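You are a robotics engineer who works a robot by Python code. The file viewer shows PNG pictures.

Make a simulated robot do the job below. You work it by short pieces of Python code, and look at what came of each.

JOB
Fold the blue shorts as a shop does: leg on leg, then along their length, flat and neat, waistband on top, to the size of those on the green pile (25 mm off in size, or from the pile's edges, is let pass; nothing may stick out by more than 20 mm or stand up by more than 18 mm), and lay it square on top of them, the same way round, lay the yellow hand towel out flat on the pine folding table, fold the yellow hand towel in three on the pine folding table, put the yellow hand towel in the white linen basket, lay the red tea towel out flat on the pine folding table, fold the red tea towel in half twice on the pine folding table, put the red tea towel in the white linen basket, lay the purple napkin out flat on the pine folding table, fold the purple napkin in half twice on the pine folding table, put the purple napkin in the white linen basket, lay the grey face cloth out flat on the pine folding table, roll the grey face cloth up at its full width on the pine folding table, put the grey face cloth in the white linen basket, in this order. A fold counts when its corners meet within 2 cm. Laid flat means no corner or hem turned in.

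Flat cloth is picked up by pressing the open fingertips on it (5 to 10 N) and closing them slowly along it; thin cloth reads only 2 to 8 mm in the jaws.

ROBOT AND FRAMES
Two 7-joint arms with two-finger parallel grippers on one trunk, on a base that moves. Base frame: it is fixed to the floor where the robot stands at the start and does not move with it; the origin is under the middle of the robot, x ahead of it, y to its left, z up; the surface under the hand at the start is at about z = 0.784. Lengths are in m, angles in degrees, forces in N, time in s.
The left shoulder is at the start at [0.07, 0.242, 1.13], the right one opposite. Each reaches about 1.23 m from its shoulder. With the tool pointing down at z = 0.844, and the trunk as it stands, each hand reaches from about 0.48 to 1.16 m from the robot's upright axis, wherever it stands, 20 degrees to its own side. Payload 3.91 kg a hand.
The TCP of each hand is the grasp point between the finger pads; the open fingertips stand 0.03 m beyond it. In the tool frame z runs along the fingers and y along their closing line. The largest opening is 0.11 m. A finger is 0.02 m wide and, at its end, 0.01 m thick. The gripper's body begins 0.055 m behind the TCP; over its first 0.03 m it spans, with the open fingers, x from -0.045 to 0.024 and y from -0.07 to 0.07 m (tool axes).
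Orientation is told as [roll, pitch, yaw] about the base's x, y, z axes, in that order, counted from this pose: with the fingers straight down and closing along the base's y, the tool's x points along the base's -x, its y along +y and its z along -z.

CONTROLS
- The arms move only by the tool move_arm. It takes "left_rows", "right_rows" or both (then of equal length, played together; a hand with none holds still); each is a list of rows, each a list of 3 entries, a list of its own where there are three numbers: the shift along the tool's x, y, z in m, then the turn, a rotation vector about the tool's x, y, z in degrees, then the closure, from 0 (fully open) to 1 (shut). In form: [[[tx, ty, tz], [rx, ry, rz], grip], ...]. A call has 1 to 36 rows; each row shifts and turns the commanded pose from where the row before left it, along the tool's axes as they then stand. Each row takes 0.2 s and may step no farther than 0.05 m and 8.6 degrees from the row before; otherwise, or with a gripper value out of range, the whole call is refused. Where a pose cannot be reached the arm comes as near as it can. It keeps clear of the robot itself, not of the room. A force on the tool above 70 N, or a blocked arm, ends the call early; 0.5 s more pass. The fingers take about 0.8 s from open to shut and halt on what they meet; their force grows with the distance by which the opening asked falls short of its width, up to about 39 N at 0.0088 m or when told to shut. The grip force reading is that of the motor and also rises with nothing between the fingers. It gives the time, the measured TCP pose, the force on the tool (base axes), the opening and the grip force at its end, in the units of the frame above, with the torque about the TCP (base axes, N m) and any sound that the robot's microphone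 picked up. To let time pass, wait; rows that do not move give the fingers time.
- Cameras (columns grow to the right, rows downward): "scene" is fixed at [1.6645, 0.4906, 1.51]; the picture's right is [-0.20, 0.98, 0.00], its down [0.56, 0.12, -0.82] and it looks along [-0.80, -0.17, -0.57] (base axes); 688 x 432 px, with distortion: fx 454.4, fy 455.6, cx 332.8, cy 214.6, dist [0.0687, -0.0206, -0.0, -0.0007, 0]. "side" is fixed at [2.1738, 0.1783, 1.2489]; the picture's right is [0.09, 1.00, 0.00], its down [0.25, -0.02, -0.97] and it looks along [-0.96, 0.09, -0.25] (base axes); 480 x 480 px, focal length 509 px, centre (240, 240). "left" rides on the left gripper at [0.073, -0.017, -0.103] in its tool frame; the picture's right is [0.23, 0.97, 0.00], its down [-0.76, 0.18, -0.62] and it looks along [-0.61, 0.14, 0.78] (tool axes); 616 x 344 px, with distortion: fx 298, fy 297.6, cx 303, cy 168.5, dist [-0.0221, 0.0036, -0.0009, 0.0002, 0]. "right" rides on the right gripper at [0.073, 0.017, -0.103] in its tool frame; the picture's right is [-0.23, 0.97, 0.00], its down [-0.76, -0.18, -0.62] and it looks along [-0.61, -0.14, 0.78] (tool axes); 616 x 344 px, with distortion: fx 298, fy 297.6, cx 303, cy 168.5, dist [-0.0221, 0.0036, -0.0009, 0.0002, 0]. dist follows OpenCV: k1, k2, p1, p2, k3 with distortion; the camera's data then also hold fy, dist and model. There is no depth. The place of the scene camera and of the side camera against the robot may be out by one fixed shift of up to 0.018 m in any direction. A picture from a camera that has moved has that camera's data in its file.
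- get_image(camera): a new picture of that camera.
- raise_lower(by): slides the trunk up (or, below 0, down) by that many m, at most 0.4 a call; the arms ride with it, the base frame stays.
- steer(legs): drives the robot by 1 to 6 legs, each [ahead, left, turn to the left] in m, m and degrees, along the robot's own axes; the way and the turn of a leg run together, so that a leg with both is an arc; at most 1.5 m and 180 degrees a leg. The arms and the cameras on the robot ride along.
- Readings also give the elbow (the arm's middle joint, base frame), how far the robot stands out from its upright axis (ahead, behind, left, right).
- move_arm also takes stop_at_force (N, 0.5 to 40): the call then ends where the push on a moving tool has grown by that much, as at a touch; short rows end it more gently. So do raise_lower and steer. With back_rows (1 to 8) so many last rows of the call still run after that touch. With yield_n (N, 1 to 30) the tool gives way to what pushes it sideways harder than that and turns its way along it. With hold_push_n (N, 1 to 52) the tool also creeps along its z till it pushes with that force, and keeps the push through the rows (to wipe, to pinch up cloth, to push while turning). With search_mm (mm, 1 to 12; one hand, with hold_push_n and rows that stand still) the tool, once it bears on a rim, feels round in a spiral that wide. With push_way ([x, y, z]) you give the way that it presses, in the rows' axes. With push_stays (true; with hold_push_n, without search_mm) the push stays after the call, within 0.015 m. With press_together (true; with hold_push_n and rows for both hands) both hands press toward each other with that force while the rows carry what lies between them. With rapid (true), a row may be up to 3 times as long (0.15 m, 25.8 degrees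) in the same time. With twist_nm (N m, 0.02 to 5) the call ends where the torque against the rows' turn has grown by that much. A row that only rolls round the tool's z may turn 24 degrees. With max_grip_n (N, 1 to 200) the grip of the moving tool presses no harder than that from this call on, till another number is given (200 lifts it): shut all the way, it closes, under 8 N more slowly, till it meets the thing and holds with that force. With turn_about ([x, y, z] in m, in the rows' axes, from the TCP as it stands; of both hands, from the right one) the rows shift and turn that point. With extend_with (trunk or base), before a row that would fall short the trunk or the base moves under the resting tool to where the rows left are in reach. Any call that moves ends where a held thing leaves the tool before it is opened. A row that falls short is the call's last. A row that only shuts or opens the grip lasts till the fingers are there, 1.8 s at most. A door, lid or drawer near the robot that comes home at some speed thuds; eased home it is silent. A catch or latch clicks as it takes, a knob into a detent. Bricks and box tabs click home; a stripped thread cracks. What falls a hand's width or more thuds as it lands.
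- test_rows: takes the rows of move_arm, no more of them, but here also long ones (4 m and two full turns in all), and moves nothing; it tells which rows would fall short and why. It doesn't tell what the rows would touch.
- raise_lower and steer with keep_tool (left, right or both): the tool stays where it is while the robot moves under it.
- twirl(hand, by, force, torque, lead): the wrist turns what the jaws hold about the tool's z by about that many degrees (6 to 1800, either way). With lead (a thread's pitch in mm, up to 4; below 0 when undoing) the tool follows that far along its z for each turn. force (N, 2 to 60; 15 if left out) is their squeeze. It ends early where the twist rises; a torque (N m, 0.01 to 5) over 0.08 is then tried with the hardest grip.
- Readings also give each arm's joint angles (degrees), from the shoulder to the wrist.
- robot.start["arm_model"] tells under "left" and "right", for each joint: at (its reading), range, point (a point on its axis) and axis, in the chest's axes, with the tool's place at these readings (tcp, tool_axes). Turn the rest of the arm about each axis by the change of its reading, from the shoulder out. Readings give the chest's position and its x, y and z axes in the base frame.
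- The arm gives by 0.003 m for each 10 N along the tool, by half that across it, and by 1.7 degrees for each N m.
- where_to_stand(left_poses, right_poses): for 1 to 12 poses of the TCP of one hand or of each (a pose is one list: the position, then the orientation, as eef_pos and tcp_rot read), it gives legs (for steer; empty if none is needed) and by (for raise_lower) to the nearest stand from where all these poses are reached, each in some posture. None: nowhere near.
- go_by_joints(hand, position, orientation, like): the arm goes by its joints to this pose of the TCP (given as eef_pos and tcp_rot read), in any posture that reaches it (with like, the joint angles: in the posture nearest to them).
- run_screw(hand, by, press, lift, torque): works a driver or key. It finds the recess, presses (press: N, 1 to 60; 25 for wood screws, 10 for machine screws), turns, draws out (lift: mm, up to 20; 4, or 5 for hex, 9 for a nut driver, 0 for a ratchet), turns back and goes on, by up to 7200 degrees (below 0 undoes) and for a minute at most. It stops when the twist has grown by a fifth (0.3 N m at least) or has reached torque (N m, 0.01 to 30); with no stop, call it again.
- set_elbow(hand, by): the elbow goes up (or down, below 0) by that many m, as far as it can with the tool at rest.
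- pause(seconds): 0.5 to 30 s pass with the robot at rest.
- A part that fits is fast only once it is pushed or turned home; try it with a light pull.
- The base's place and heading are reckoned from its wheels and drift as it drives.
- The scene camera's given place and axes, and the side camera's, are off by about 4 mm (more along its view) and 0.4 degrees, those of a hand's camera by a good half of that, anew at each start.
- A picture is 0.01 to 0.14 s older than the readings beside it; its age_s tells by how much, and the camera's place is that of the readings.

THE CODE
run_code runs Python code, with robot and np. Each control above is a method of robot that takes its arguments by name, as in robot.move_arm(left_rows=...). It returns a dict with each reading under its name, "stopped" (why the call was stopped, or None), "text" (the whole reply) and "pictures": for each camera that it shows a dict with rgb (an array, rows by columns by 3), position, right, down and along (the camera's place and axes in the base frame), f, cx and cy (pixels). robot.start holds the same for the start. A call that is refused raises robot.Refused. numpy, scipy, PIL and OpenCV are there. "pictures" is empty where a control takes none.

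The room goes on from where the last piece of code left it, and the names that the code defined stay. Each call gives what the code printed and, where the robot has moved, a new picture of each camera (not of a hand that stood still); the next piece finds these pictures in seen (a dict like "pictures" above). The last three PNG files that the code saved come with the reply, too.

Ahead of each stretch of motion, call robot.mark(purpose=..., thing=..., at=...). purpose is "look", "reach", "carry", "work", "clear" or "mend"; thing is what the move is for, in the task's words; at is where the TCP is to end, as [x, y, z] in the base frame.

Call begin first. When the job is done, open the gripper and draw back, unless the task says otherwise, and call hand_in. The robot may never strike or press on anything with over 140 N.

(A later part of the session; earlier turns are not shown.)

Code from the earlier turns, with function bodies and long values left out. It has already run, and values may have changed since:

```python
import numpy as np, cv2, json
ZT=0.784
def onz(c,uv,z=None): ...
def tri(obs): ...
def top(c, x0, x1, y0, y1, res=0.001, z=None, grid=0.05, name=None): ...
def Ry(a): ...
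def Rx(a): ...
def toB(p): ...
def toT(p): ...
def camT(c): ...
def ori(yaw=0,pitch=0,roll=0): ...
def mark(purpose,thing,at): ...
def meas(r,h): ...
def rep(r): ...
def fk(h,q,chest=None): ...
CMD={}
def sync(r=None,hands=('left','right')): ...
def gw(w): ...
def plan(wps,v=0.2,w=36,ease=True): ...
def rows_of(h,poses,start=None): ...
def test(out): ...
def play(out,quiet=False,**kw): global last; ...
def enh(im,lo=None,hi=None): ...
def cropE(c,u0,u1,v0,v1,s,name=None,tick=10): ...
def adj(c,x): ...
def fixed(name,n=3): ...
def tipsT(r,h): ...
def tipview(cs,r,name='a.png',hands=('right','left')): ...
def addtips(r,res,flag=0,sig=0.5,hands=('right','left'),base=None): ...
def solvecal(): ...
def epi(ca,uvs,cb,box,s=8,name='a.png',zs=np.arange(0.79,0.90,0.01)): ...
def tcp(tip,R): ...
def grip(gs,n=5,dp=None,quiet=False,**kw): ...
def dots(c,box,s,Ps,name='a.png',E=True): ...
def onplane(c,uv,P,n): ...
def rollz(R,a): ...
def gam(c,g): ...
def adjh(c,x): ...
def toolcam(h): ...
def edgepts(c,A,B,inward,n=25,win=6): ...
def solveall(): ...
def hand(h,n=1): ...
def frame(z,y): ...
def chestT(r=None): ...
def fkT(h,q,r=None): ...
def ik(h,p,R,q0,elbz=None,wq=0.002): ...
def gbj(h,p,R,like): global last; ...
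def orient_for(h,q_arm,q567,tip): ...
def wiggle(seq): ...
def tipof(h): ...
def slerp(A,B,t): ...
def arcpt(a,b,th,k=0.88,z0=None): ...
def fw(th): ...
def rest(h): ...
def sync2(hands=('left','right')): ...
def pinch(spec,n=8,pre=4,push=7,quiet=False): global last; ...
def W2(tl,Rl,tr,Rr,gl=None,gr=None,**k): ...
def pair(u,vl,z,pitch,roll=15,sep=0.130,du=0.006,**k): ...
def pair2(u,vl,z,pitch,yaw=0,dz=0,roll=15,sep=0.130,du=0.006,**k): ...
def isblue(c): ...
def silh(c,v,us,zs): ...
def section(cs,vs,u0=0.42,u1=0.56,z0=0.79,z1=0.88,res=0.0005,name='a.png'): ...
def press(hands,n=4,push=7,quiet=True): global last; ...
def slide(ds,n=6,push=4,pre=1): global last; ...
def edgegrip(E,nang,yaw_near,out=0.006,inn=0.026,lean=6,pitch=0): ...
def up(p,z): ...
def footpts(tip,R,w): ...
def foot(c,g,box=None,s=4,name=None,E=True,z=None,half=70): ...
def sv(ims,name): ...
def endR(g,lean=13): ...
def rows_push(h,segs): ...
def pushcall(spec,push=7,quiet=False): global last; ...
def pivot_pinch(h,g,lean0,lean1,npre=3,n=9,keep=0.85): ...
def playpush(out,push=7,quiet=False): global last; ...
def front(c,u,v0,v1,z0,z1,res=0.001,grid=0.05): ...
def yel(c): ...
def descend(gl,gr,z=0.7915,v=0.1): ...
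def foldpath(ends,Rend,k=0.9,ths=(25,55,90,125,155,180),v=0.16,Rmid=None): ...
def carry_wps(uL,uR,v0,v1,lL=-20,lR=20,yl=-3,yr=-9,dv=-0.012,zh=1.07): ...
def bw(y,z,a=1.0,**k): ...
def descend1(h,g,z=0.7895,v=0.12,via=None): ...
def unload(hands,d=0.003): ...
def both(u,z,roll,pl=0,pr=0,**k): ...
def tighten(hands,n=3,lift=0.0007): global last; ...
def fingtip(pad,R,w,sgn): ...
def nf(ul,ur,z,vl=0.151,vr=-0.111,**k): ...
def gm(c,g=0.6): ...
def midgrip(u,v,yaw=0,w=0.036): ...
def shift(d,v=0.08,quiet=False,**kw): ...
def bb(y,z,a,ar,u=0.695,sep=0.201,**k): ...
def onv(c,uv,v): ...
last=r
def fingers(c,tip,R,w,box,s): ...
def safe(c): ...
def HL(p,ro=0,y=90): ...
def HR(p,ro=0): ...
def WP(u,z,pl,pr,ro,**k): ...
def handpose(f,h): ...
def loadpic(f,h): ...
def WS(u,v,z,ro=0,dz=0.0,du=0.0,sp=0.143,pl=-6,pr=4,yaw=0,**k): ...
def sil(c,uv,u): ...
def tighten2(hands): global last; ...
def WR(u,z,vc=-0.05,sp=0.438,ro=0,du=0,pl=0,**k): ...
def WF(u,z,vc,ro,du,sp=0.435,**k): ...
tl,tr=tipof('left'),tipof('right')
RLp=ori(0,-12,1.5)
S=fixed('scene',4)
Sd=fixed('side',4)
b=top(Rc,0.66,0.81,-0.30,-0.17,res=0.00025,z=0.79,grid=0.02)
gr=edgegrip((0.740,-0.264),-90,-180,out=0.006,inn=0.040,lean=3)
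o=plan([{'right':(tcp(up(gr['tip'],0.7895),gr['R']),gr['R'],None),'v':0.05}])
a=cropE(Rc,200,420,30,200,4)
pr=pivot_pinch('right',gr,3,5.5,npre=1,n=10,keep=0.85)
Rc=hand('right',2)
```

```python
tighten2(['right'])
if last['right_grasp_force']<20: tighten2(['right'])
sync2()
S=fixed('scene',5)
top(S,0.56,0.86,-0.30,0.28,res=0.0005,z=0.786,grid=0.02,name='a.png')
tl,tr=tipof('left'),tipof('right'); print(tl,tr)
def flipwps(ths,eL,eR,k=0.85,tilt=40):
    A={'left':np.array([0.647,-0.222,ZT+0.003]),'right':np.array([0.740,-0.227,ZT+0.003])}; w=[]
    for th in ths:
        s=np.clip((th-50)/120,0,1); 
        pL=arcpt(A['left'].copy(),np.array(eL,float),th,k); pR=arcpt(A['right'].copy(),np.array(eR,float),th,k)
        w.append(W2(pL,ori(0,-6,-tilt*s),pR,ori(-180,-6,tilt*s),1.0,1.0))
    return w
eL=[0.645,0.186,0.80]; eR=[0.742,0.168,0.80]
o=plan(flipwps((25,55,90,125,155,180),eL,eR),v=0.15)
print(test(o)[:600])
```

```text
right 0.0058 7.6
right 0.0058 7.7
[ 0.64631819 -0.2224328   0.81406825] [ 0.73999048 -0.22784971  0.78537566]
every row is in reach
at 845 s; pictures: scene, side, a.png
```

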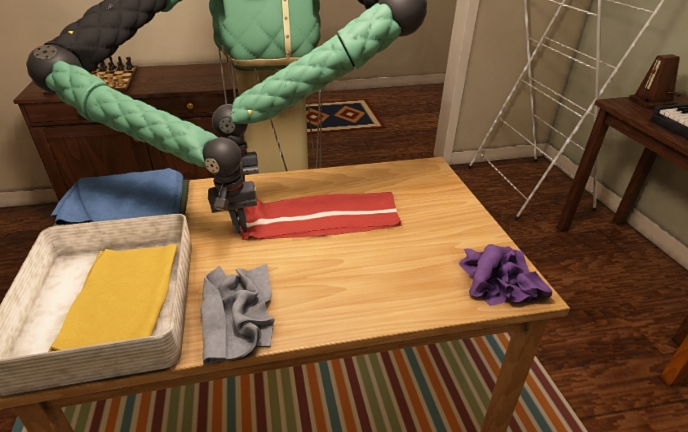

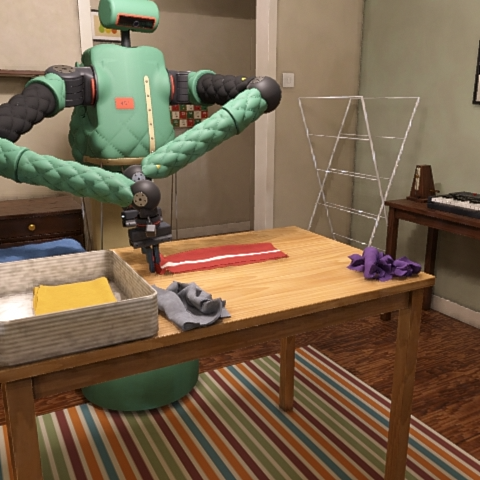

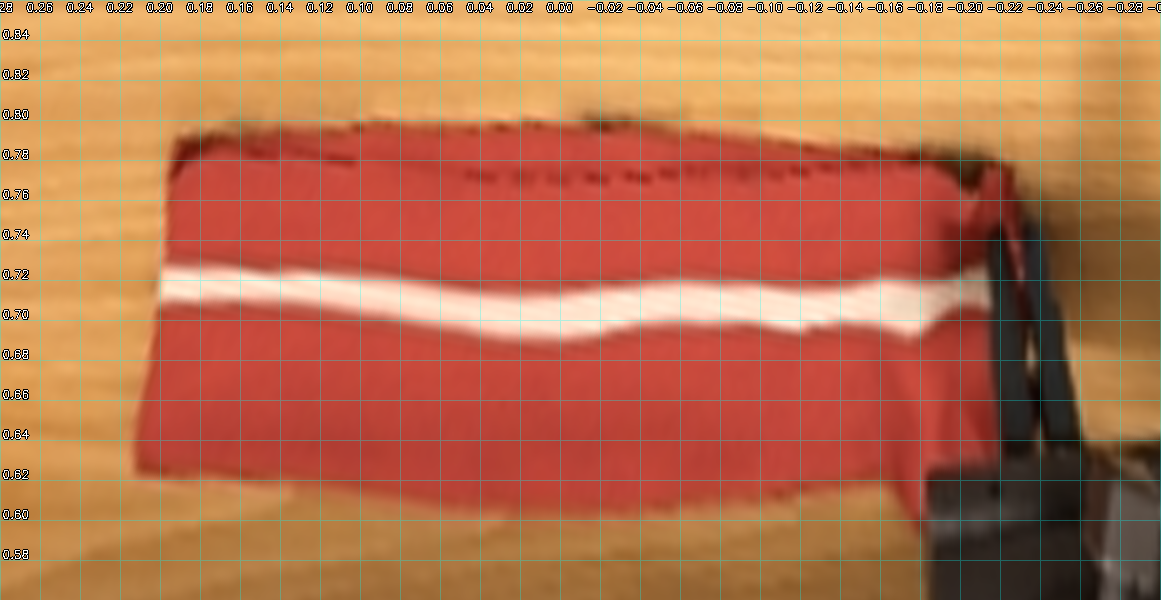

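```python
eL=[0.652,0.177,0.80]; eR=[0.750,0.164,0.80]
mark('work','red tea towel',tcp(eR,ori(-180,-6,40)))
o=plan(flipwps((25,55,90,125,158),eL,eR,k=0.84),v=0.15)
play(o)
S=fixed('scene',4); Sd=fixed('side',4); Lc=hand('left',2); Rc=hand('right',2)
sv([cropE(S,290,440,150,255,6),cropE(Sd,200,330,200,290,7)],'c.png')
```

```text
t 850.1 stopped: None
L [0.651  0.18   0.8751] ypr [ -0.   -6.1 -35.9] F [-0.1 -0.4  1.1] w 0.0025 g 38.7 q [81, 61, -111, 109, 105, -36, 31] elb [0.34 0.62 1.25]
R [0.7495 0.168  0.8703] ypr [-179.7   -5.8   35.9] F [ 0.7 -0.2 -0.7] w 0.0032 g 39.2 q [78, -15, -110, 50, -97, 105, 65] elb [ 0.55 -0.14  1.19]
chest [-0.022 -0.072  1.309]
  > left joints allow a turn about the tool's z of: [170.0, -100.0]
  > right joints allow a turn about the tool's z of: [110.0, -230.0]
  > stops so far: 2
  ! off right [-0.0027  0.0006 -0.0036] 0.4
at 850 s; pictures: scene, right, left, side, c.png
```

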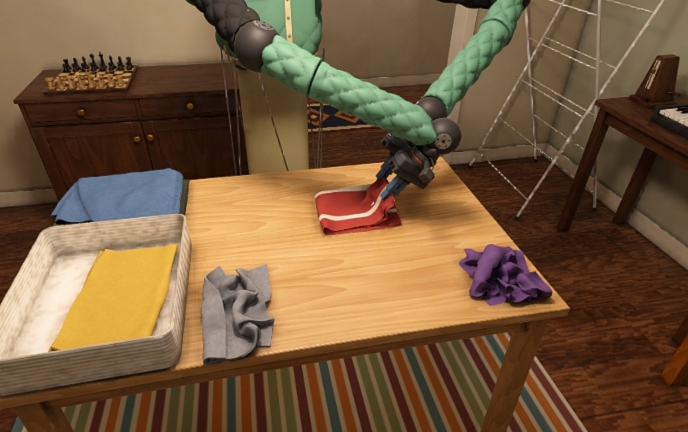

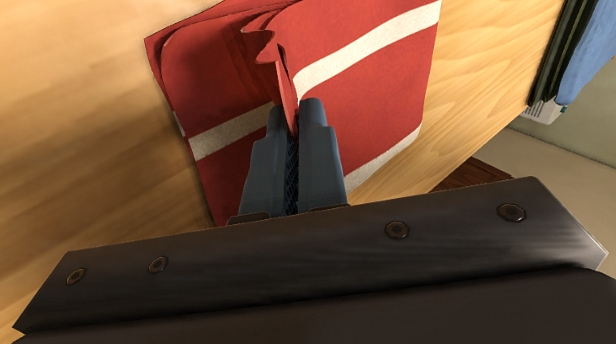

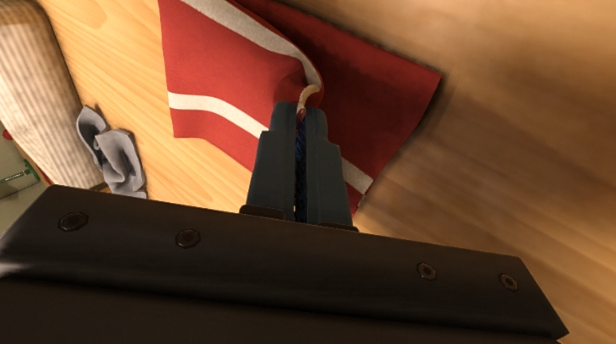

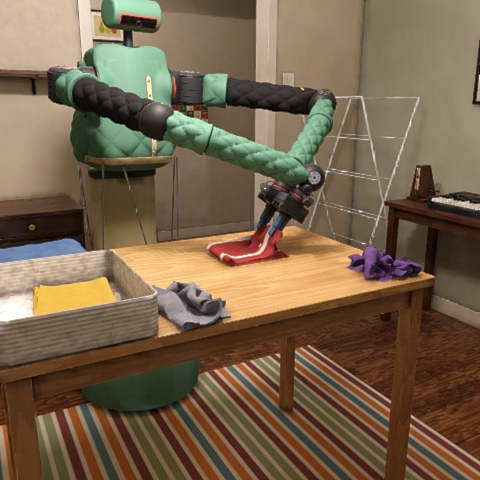

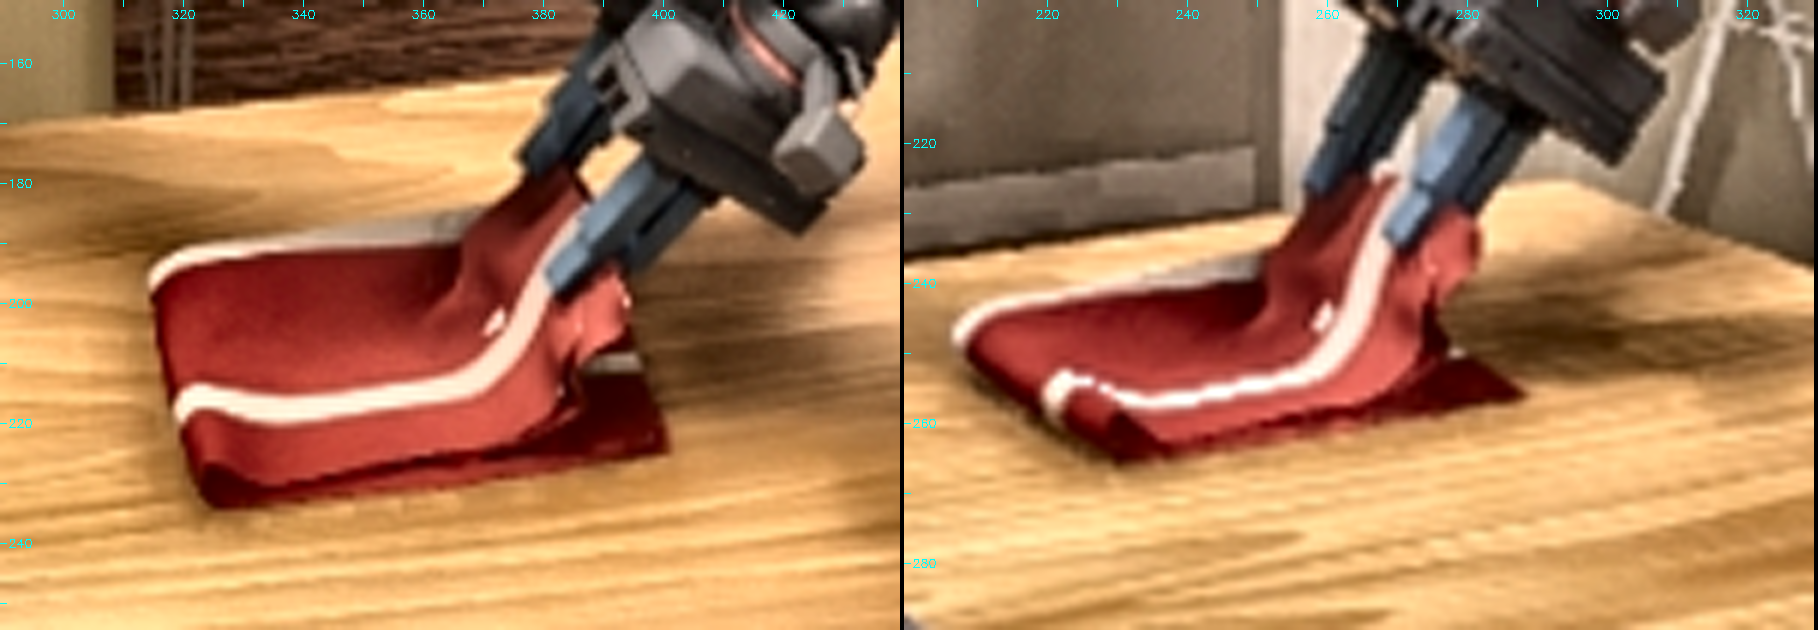

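```python
print('fold far',tri([(S,(322,229)),(Sd,(228,261))]))
print('fold stripe',tri([(S,(318.5,217)),(Sd,(219.5,256.5))]))
print('fold near',tri([(S,(314,196)),(Sd,(206.5,246.5))]))
print('low far corner',onz(S,np.array([[401,224.5]]),0.785),onz(Rc,np.array([[144,39]]),0.785))
print('low near corner',onz(Lc,np.array([[442,74]]),0.79))
print(tipof('left'),tipof('right'))
sv([cropE(Rc,130,350,0,170,4),cropE(Lc,230,460,20,200,4)],'b.png')
top(S,0.56,0.86,-0.10,0.28,res=0.0005,z=0.788,grid=0.02,name='a.png');
```

```text
fold far (array([ 0.78964142, -0.02062436,  0.79950224]), [[0.2, 0.2], [-0.2, -0.1]])
fold stripe (array([ 0.73225806, -0.02117152,  0.79781038]), [[0.1, 0.1], [-0.1, -0.1]])
fold near (array([ 0.63405   , -0.01996231,  0.80380795]), [[-0.3, -0.2], [0.2, 0.2]])
low far corner [0.78693564 0.19297689 0.785     ] [0.78970742 0.19353513 0.785     ]
low near corner [0.62421887 0.20699096 0.79      ]
[0.65181796 0.16247318 0.85101902] [0.74963592 0.14976444 0.84980004]
at 850 s; pictures: b.png, a.png
```

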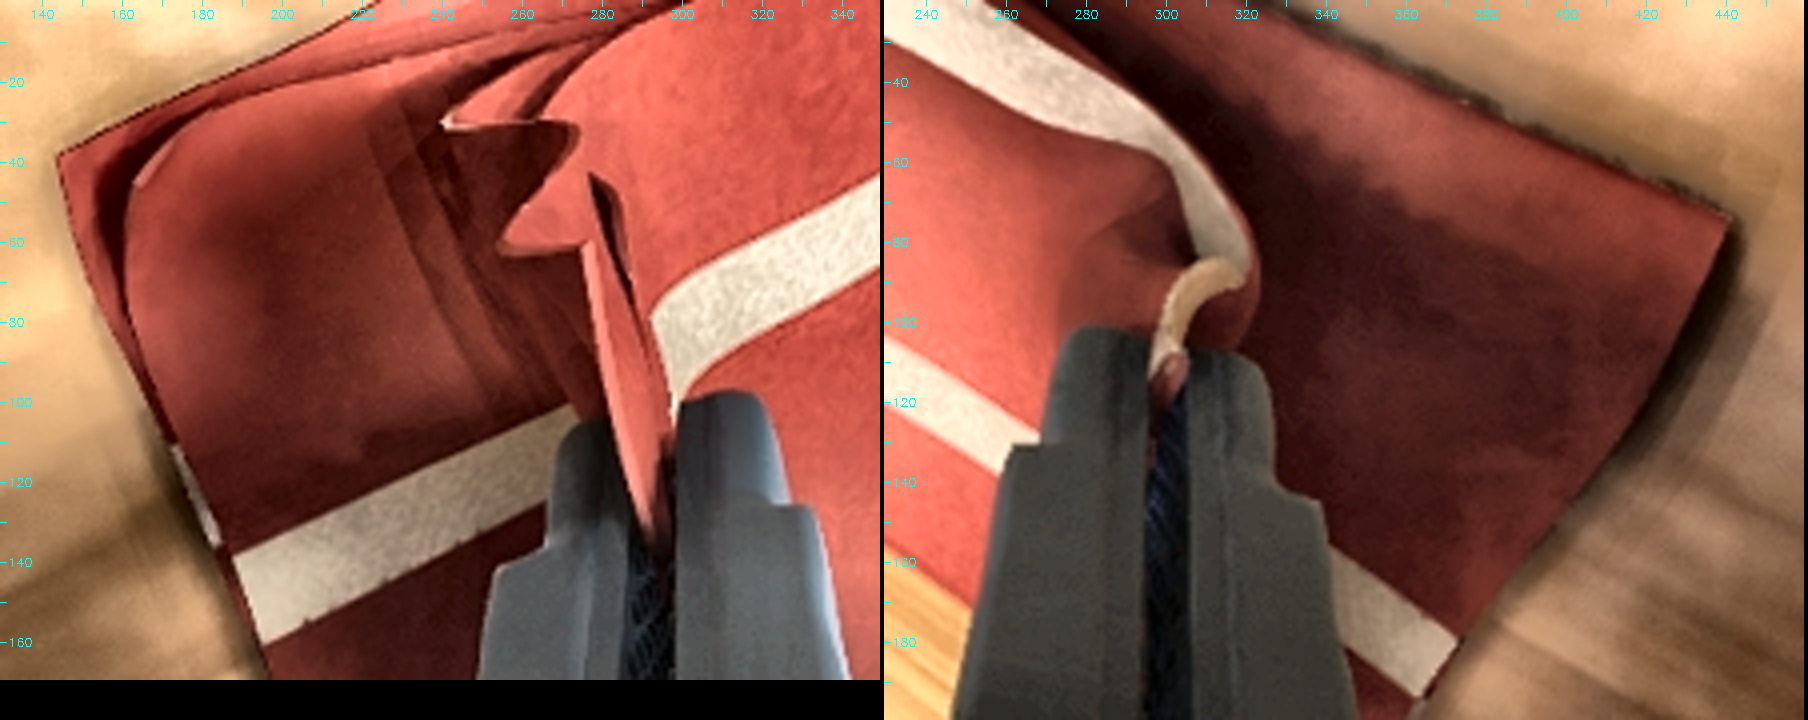

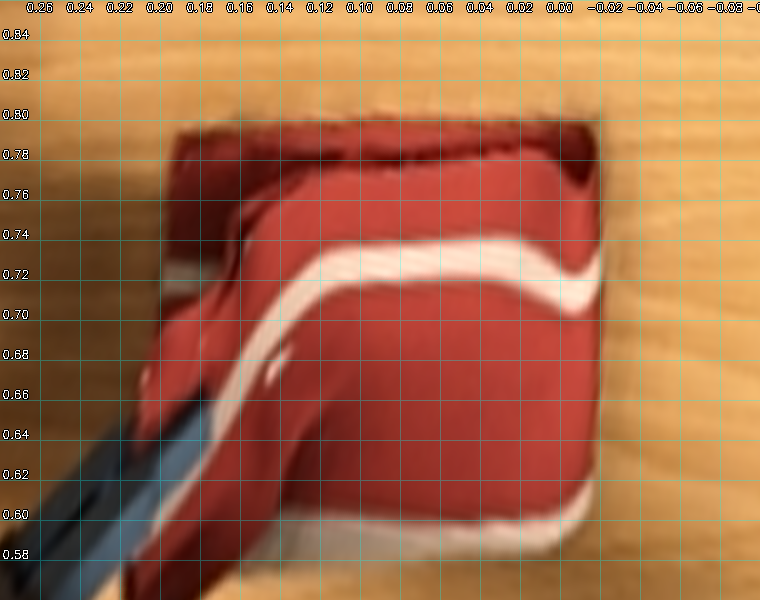

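```python
sync2()
def FW(v,h,tilt,dv=0.017,uL=0.650,uR=0.750,**k):
    return W2([uL,v+dv,ZT+h],ori(0,-6,-tilt),[uR,v,ZT+h],ori(-180,-6,tilt),1.0,1.0,**k)
mark('mend','red tea towel',tcp([0.752,0.155,0.80],ori(-180,-6,40)))
o=plan([FW(0.07,0.145,25),FW(-0.008,0.197,15)],v=0.14)
play(o,quiet=True)
Sd=fixed('side',3); S=fixed('scene',3); a=[cropE(S,280,420,120,255,4),cropE(Sd,180,320,160,290,4)]
print('q',last['right_joint angles'],toT(last['right_elbow']))
sv(a,'b.png')
```

```text
! off left [ 0.0002  0.0027 -0.0004] 0.4
q [86.4, 13.3, -98.1, 84.5, -92.0, 97.2, 70.9] [ 0.58883138 -0.40762392  1.2705    ]
at 853 s; pictures: scene, right, left, side, b.png
```

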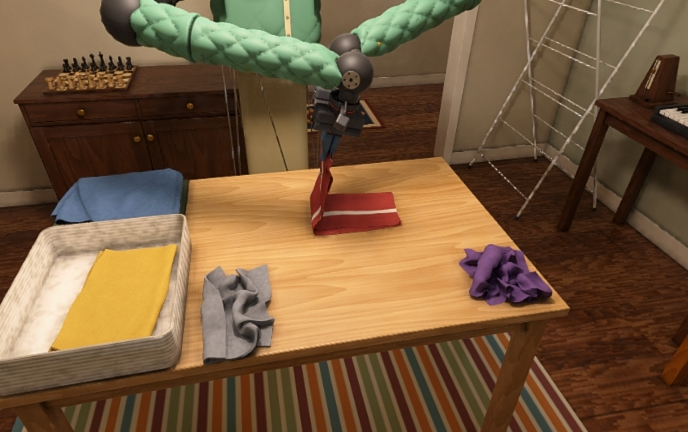

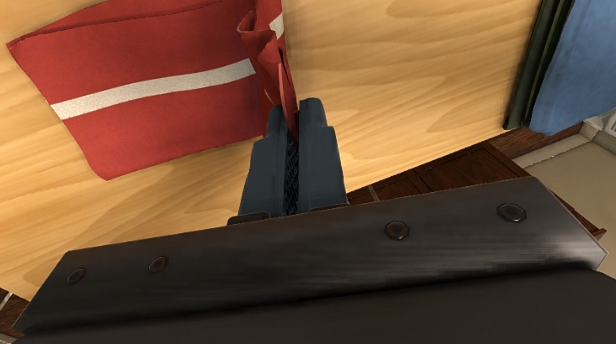

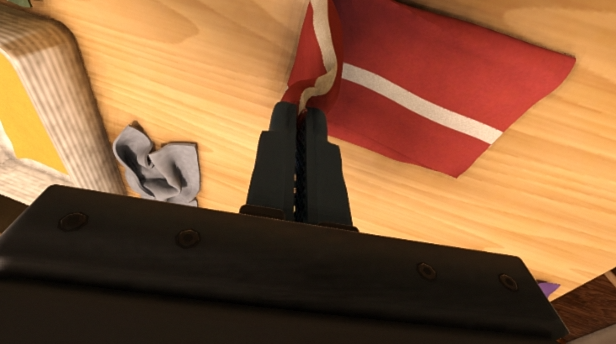

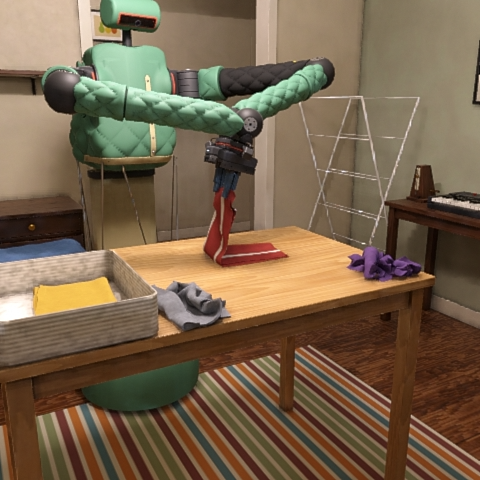

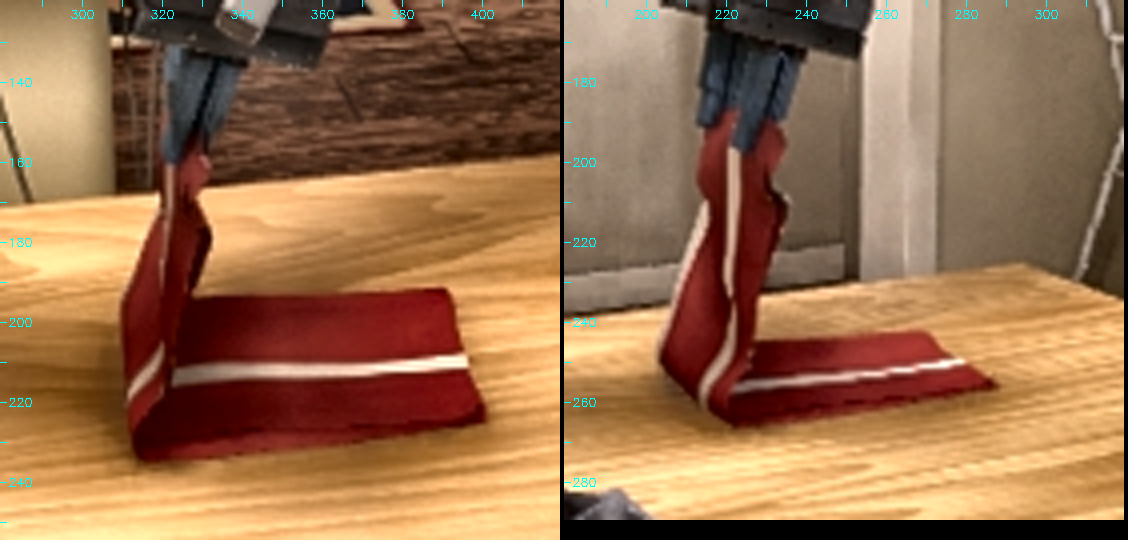

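```python
mark('work','red tea towel',tcp([0.752,0.155,0.80],ori(-180,-6,40)))
o=plan([FW(0.066,0.122,27),FW(0.120,0.060,37),FW(0.150,0.030,42,uL=0.648,uR=0.753,v=0.07) if False else W2([0.648,0.166,ZT+0.030],ori(0,-6,-42),[0.753,0.150,ZT+0.030],ori(-180,-6,42),1.0,1.0,v=0.07)],v=0.12)
print(test(o)[:200])
play(o)
S=fixed('scene',4); Sd=fixed('side',4); Lc=hand('left',2); Rc=hand('right',2)
sv([cropE(S,290,440,150,255,6),cropE(Sd,190,320,200,290,7)],'c.png')
sv([cropE(Rc,130,350,0,170,4),cropE(Lc,230,460,20,200,4)],'b.png')
top(S,0.56,0.86,-0.10,0.28,res=0.0005,z=0.788,grid=0.02,name='a.png');
```

```text
every row is in reach
t 856.0 stopped: None
L [0.6483 0.1871 0.8366] ypr [ -0.3  -6.2 -42.3] F [2.6 0.3 0.2] w 0.0025 g 38.9 q [73, 61, -106, 105, 115, -33, 17] elb [0.33 0.62 1.22]
R [0.7551 0.1707 0.8382] ypr [179.9  -5.8  42.1] F [-3.   1.7  0. ] w 0.0032 g 39.1 q [75, -20, -114, 40, -99, 107, 61] elb [ 0.53 -0.1   1.16]
chest [-0.022 -0.071  1.31 ]
  > left joints allow a turn about the tool's z of: [180.0, -110.0]
  > right joints allow a turn about the tool's z of: [110.0, -230.0]
  > stops so far: 2
  ! off left [0.0026 0.0011 0.0004] 0.5
at 856 s; pictures: scene, right, left, side, c.png, b.png, a.png
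```

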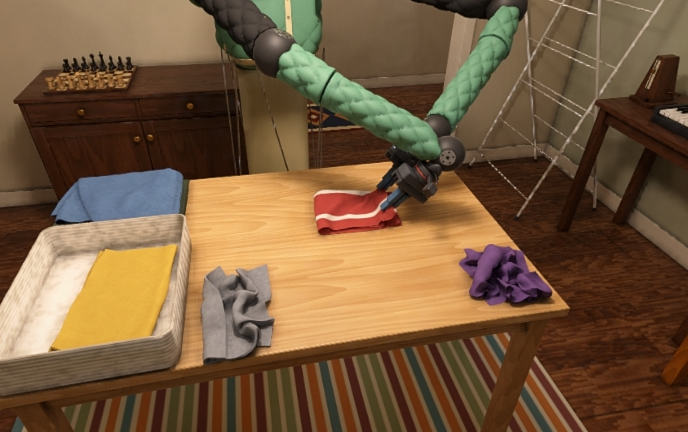

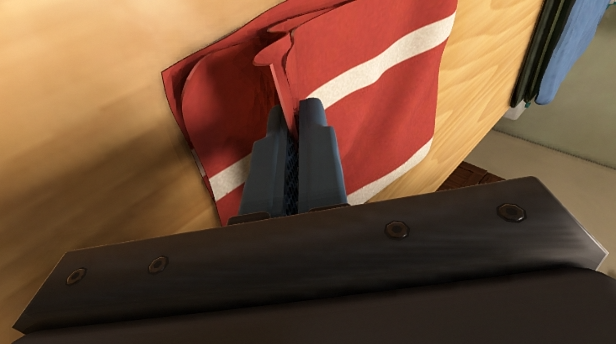

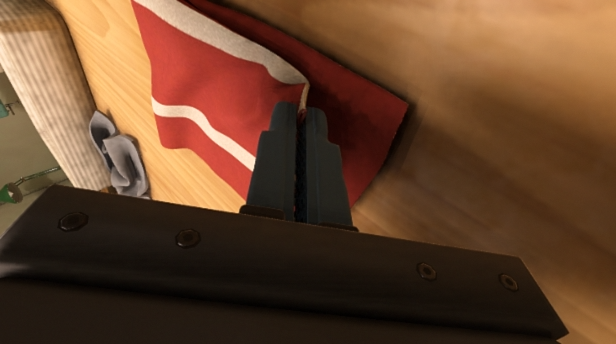

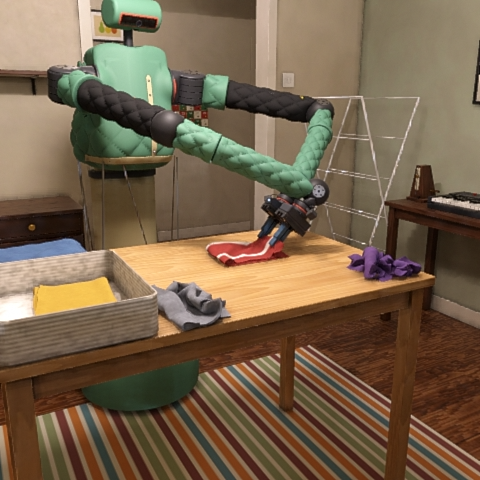

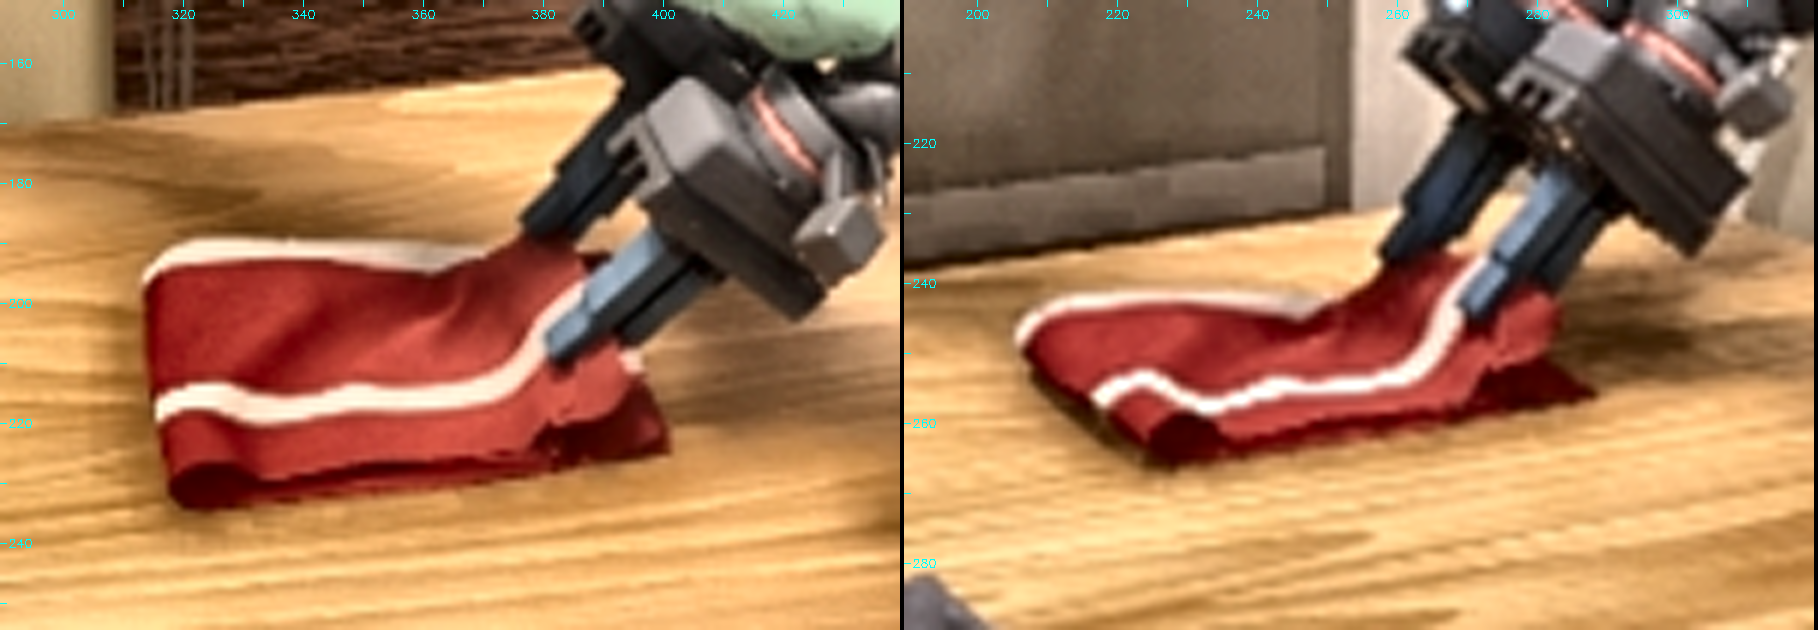

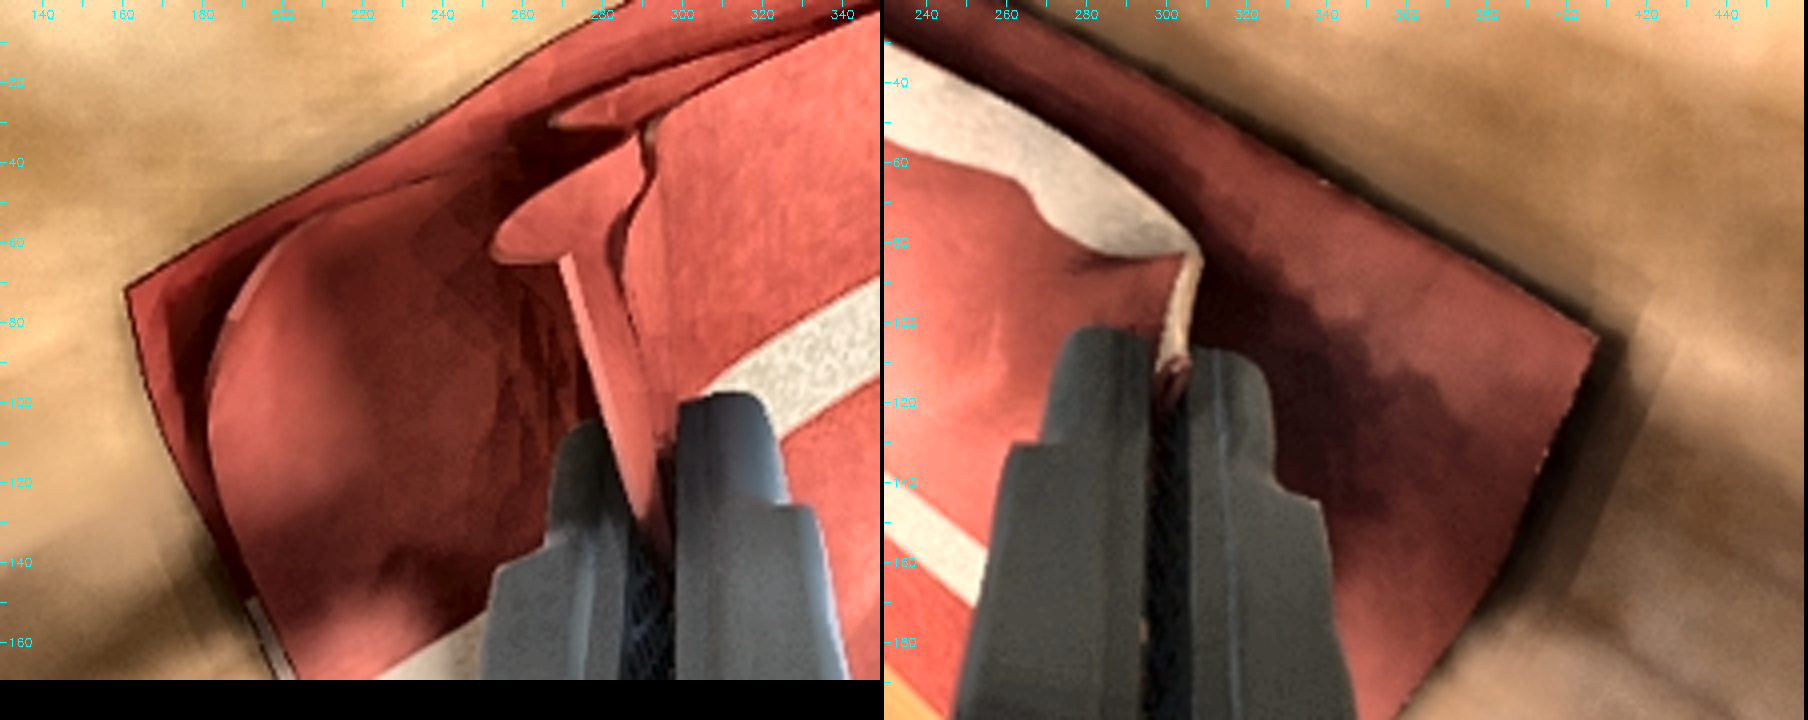

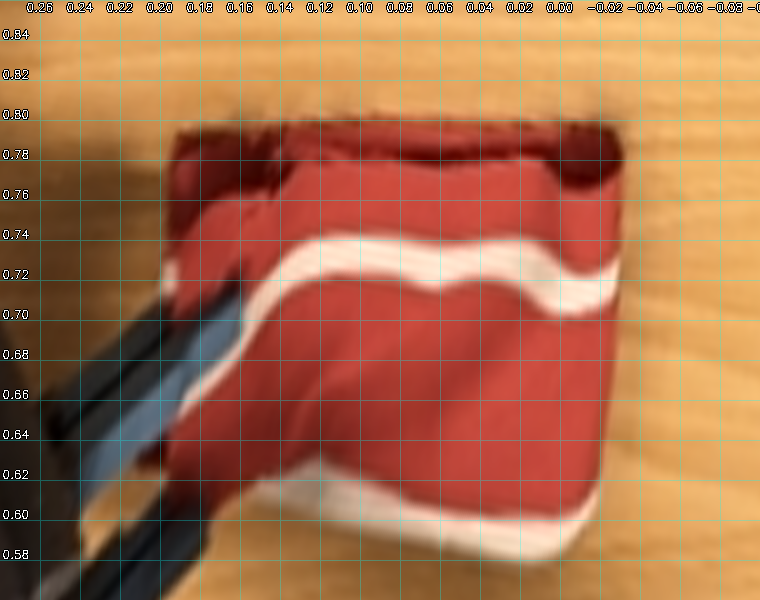

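```python
RLa,RRa=ori(0,-5,-44),ori(-180,-5,44)
tL=np.array([0.651,0.176,ZT+0.017]); tR=np.array([0.753,0.159,ZT+0.016])
upv=np.array([0,-np.cos(np.radians(44)),np.sin(np.radians(44))])
o=plan([W2(tL,RLa,tR,RRa,1.0,1.0)],v=0.04); play(o,quiet=True)
mark('clear','red tea towel',tcp(tR+[0.01,0.07,0.06],RRa))
w=0.026; d=upv*(w-0.003)/2
o=plan([W2(tL+d,RLa,tR+d,RRa,gw(w),gw(w),n=4),W2(tL+d+[0,0.045,0.002],RLa,tR+d+[0,0.045,0.002],RRa,v=0.06),
        W2(tL+d+[-0.008,0.065,0.05],ori(0,-3,-25),tR+d+[0.01,0.065,0.05],ori(-180,-3,25),v=0.1)],v=0.08)
print(test(o)[:200])
play(o)
S=fixed('scene',4); Sd=fixed('side',4); Lc=hand('left',2); Rc=hand('right',2)
sv([cropE(S,290,440,150,255,6),cropE(Sd,190,320,200,290,7)],'c.png')
sv([enh(top(Rc,0.60,0.84,0.08,0.26,res=0.0003,z=0.79,grid=0.02)),enh(top(Lc,0.60,0.84,0.08,0.26,res=0.0003,z=0.79,grid=0.02))],'b.png')
top(S,0.56,0.86,-0.10,0.28,res=0.0005,z=0.788,grid=0.02,name='a.png');
```

```text
! off right [0.0001 0.0004 0.0025] 0.3
right hand would fall short: row 7, 8 (row 7: joint 2, 6 at its end (1 is at the shoulder); short by 0.004 m and 0.0 degrees; another posture of the arm reaches the last pose; with extend_with the rob
t 859.9 stopped: None
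L [0.6509 0.215  0.8314] ypr [ -0.1  -5.  -44.3] F [ 0.6  0.4 -0.4] w 0.0262 g 0.1 q [71, 63, -104, 103, 122, -36, 9] elb [0.32 0.63 1.2 ]
R [0.7541 0.1921 0.8321] ypr [-179.9   -4.9   44.3] F [0.2 0.1 0.6] w 0.0264 g 0.1 q [67, -23, -97, 32, -123, 114, 56] elb [ 0.5  -0.07  1.11]
chest [-0.023 -0.07   1.308]
  > right hand out of reach, approached as far as the arm can: row 7 (row 7: joint 2, 6 at its end (1 is at the shoulder); short by 0.004 m and 0.0 degrees)
  > left joints allow a turn about the tool's z of: [170.0, -70.0]
  > right joints allow a turn about the tool's z of: [110.0, -230.0]
  > stops so far: 2
  ! off left [ 0.0093 -0.0304 -0.0547] 19.4
  ! off right [-0.0104 -0.0363 -0.053 ] 19.4
at 860 s; pictures: scene, right, left, side, c.png, b.png, a.png
```

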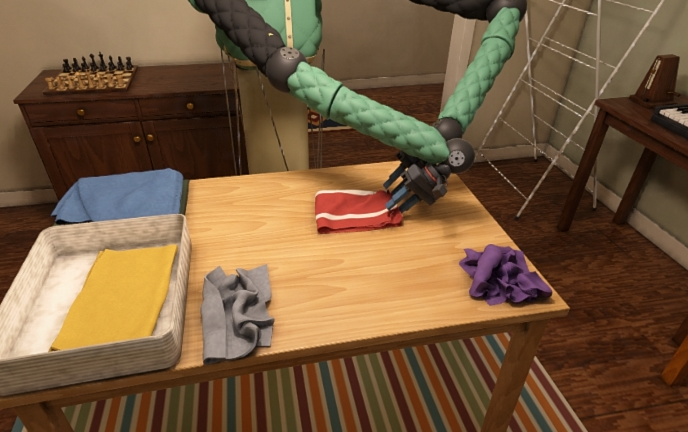

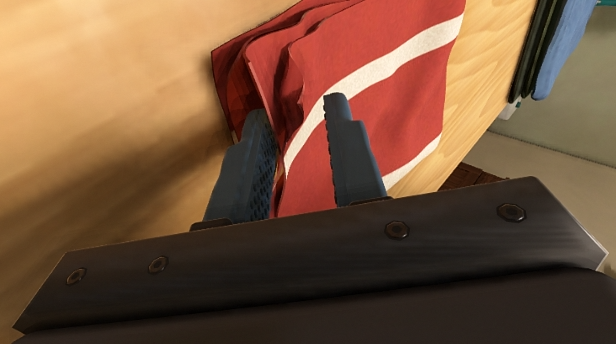

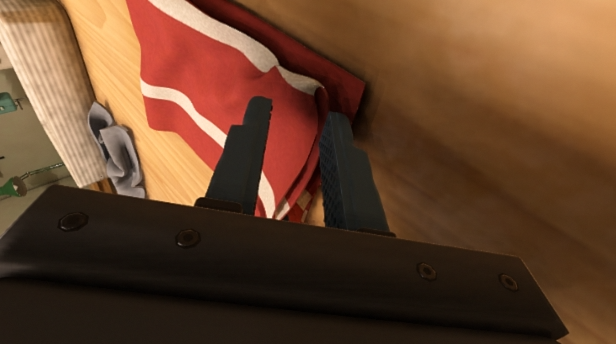

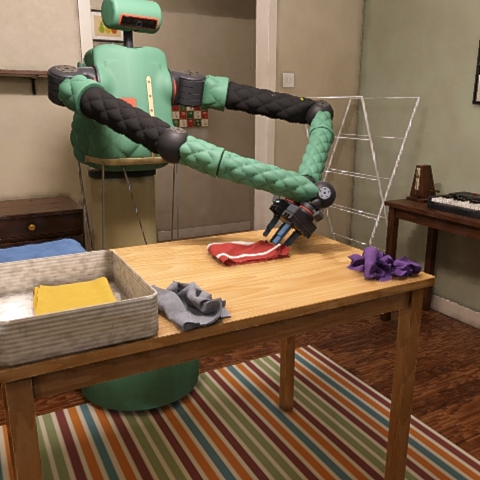

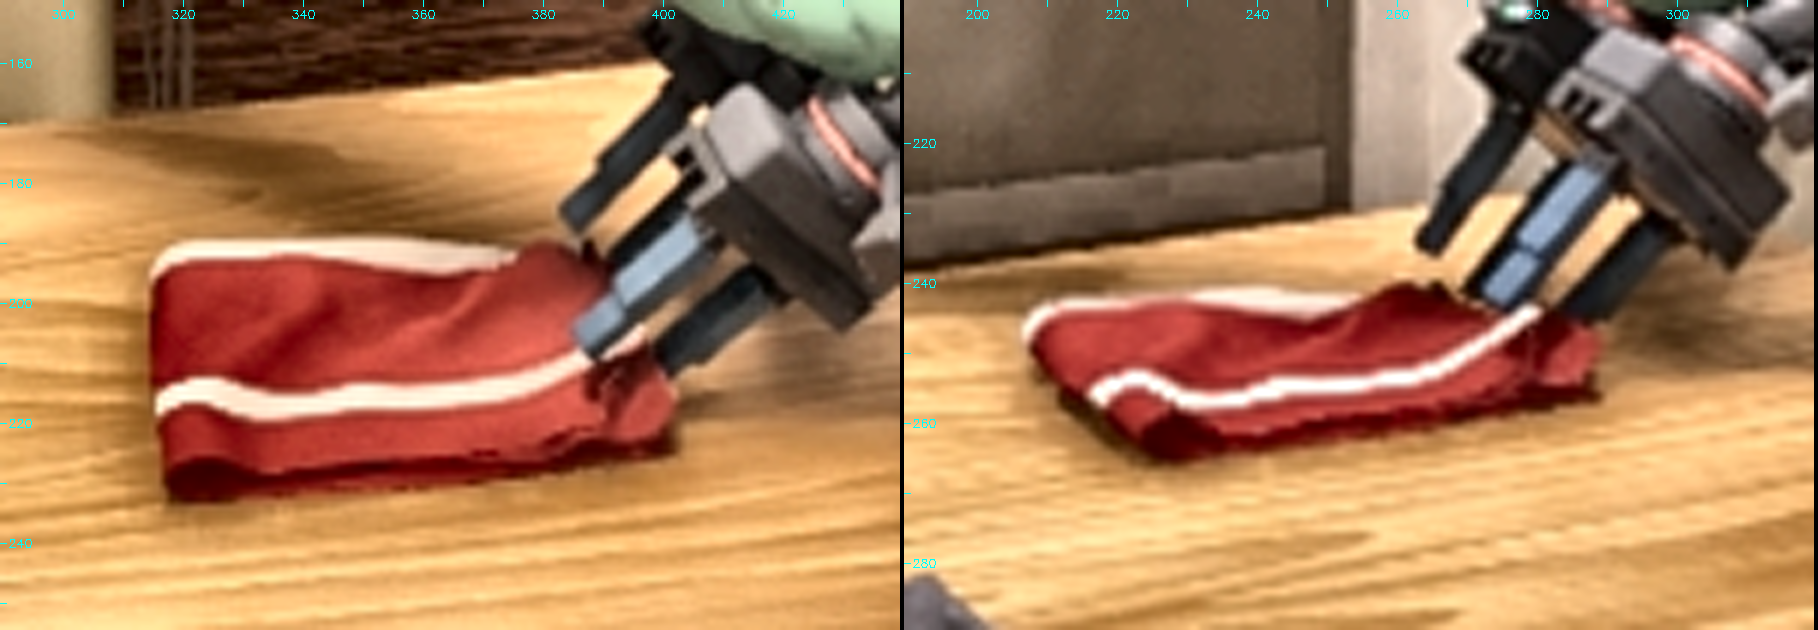

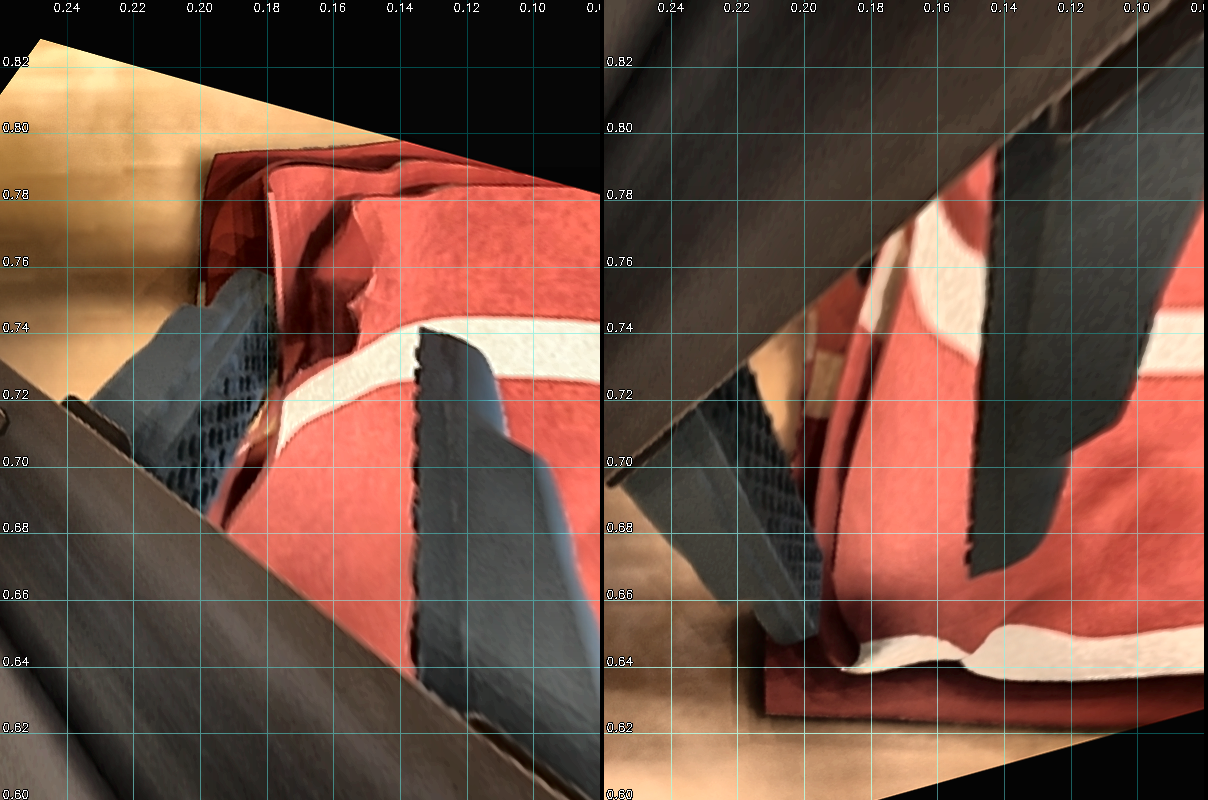

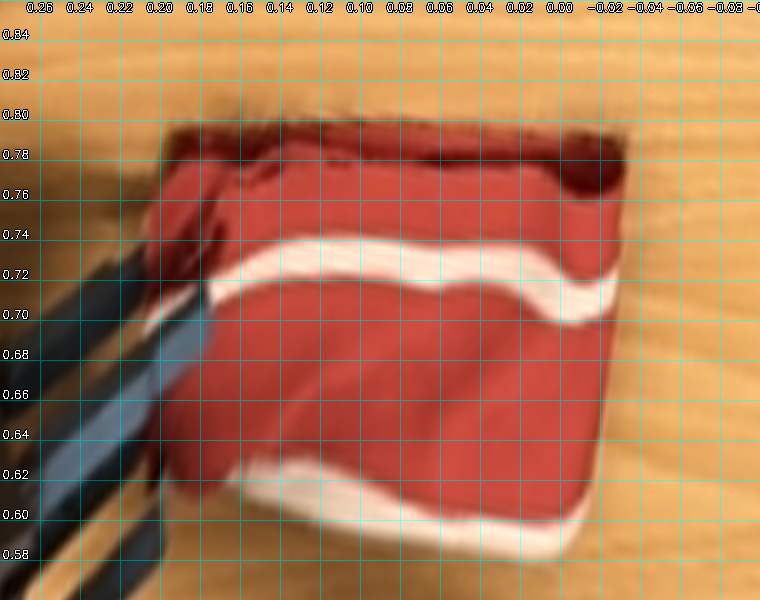

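```python
sync2()
tl,tr=tipof('left'),tipof('right'); print(tl,tr)
mark('clear','red tea towel',tcp([0.775,0.19,0.85],ori(-180,0,0)))
o=plan([W2(tl+[0,0.022,0.0],ori(0,-4,-32),tr+[0,0.024,0.0],ori(-180,-4,32),n=3),
        W2(tl+[-0.005,0.032,0.025],ori(0,-2,-18),tr+[0.006,0.034,0.025],ori(-180,-2,18),n=2),
        W2([0.635,0.20,0.86],ori(0,0,0),[0.775,0.19,0.85],ori(-180,0,0))],v=0.09)
t=test(o); print(t[:300])
if t.startswith('every'):
    play(o)
    S=fixed('scene',4); Sd=fixed('side',4); Lc=hand('left',2); Rc=hand('right',3)
    sv([cropE(S,340,420,170,245,10),cropE(Sd,240,310,225,275,10)],'c.png')
    sv([enh(top(Rc,0.60,0.84,0.08,0.26,res=0.0003,z=0.79,grid=0.02)),enh(top(Lc,0.60,0.84,0.08,0.26,res=0.0003,z=0.79,grid=0.02))],'b.png')
    cropE(Rc,220,420,40,200,6,name='a.png')
```

```text
[0.65090582 0.19307138 0.81171847] [0.7535238  0.17150204 0.80871351]
every row is in reach
t 862.8 stopped: None
L [0.6369 0.199  0.89  ] ypr [0.1 0.1 0.1] F [-0.   0.4  0.8] w 0.0262 g 0.1 q [92, 52, -120, 114, 79, -64, 63] elb [0.41 0.57 1.3 ]
R [0.7751 0.1887 0.8807] ypr [ 1.8e+02 -1.0e-01 -2.0e-01] F [0.3 0.3 0.5] w 0.0264 g 0.1 q [63, -3, -76, 65, -120, 91, 65] elb [ 0.54 -0.25  1.07]
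chest [-0.022 -0.072  1.311]
  > left joints allow a turn about the tool's z of: [230.0, -110.0]
  > right joints allow a turn about the tool's z of: [120.0, -240.0]
  > stops so far: 2
at 863 s; pictures: scene, right, left, side, c.png, b.png, a.png
```

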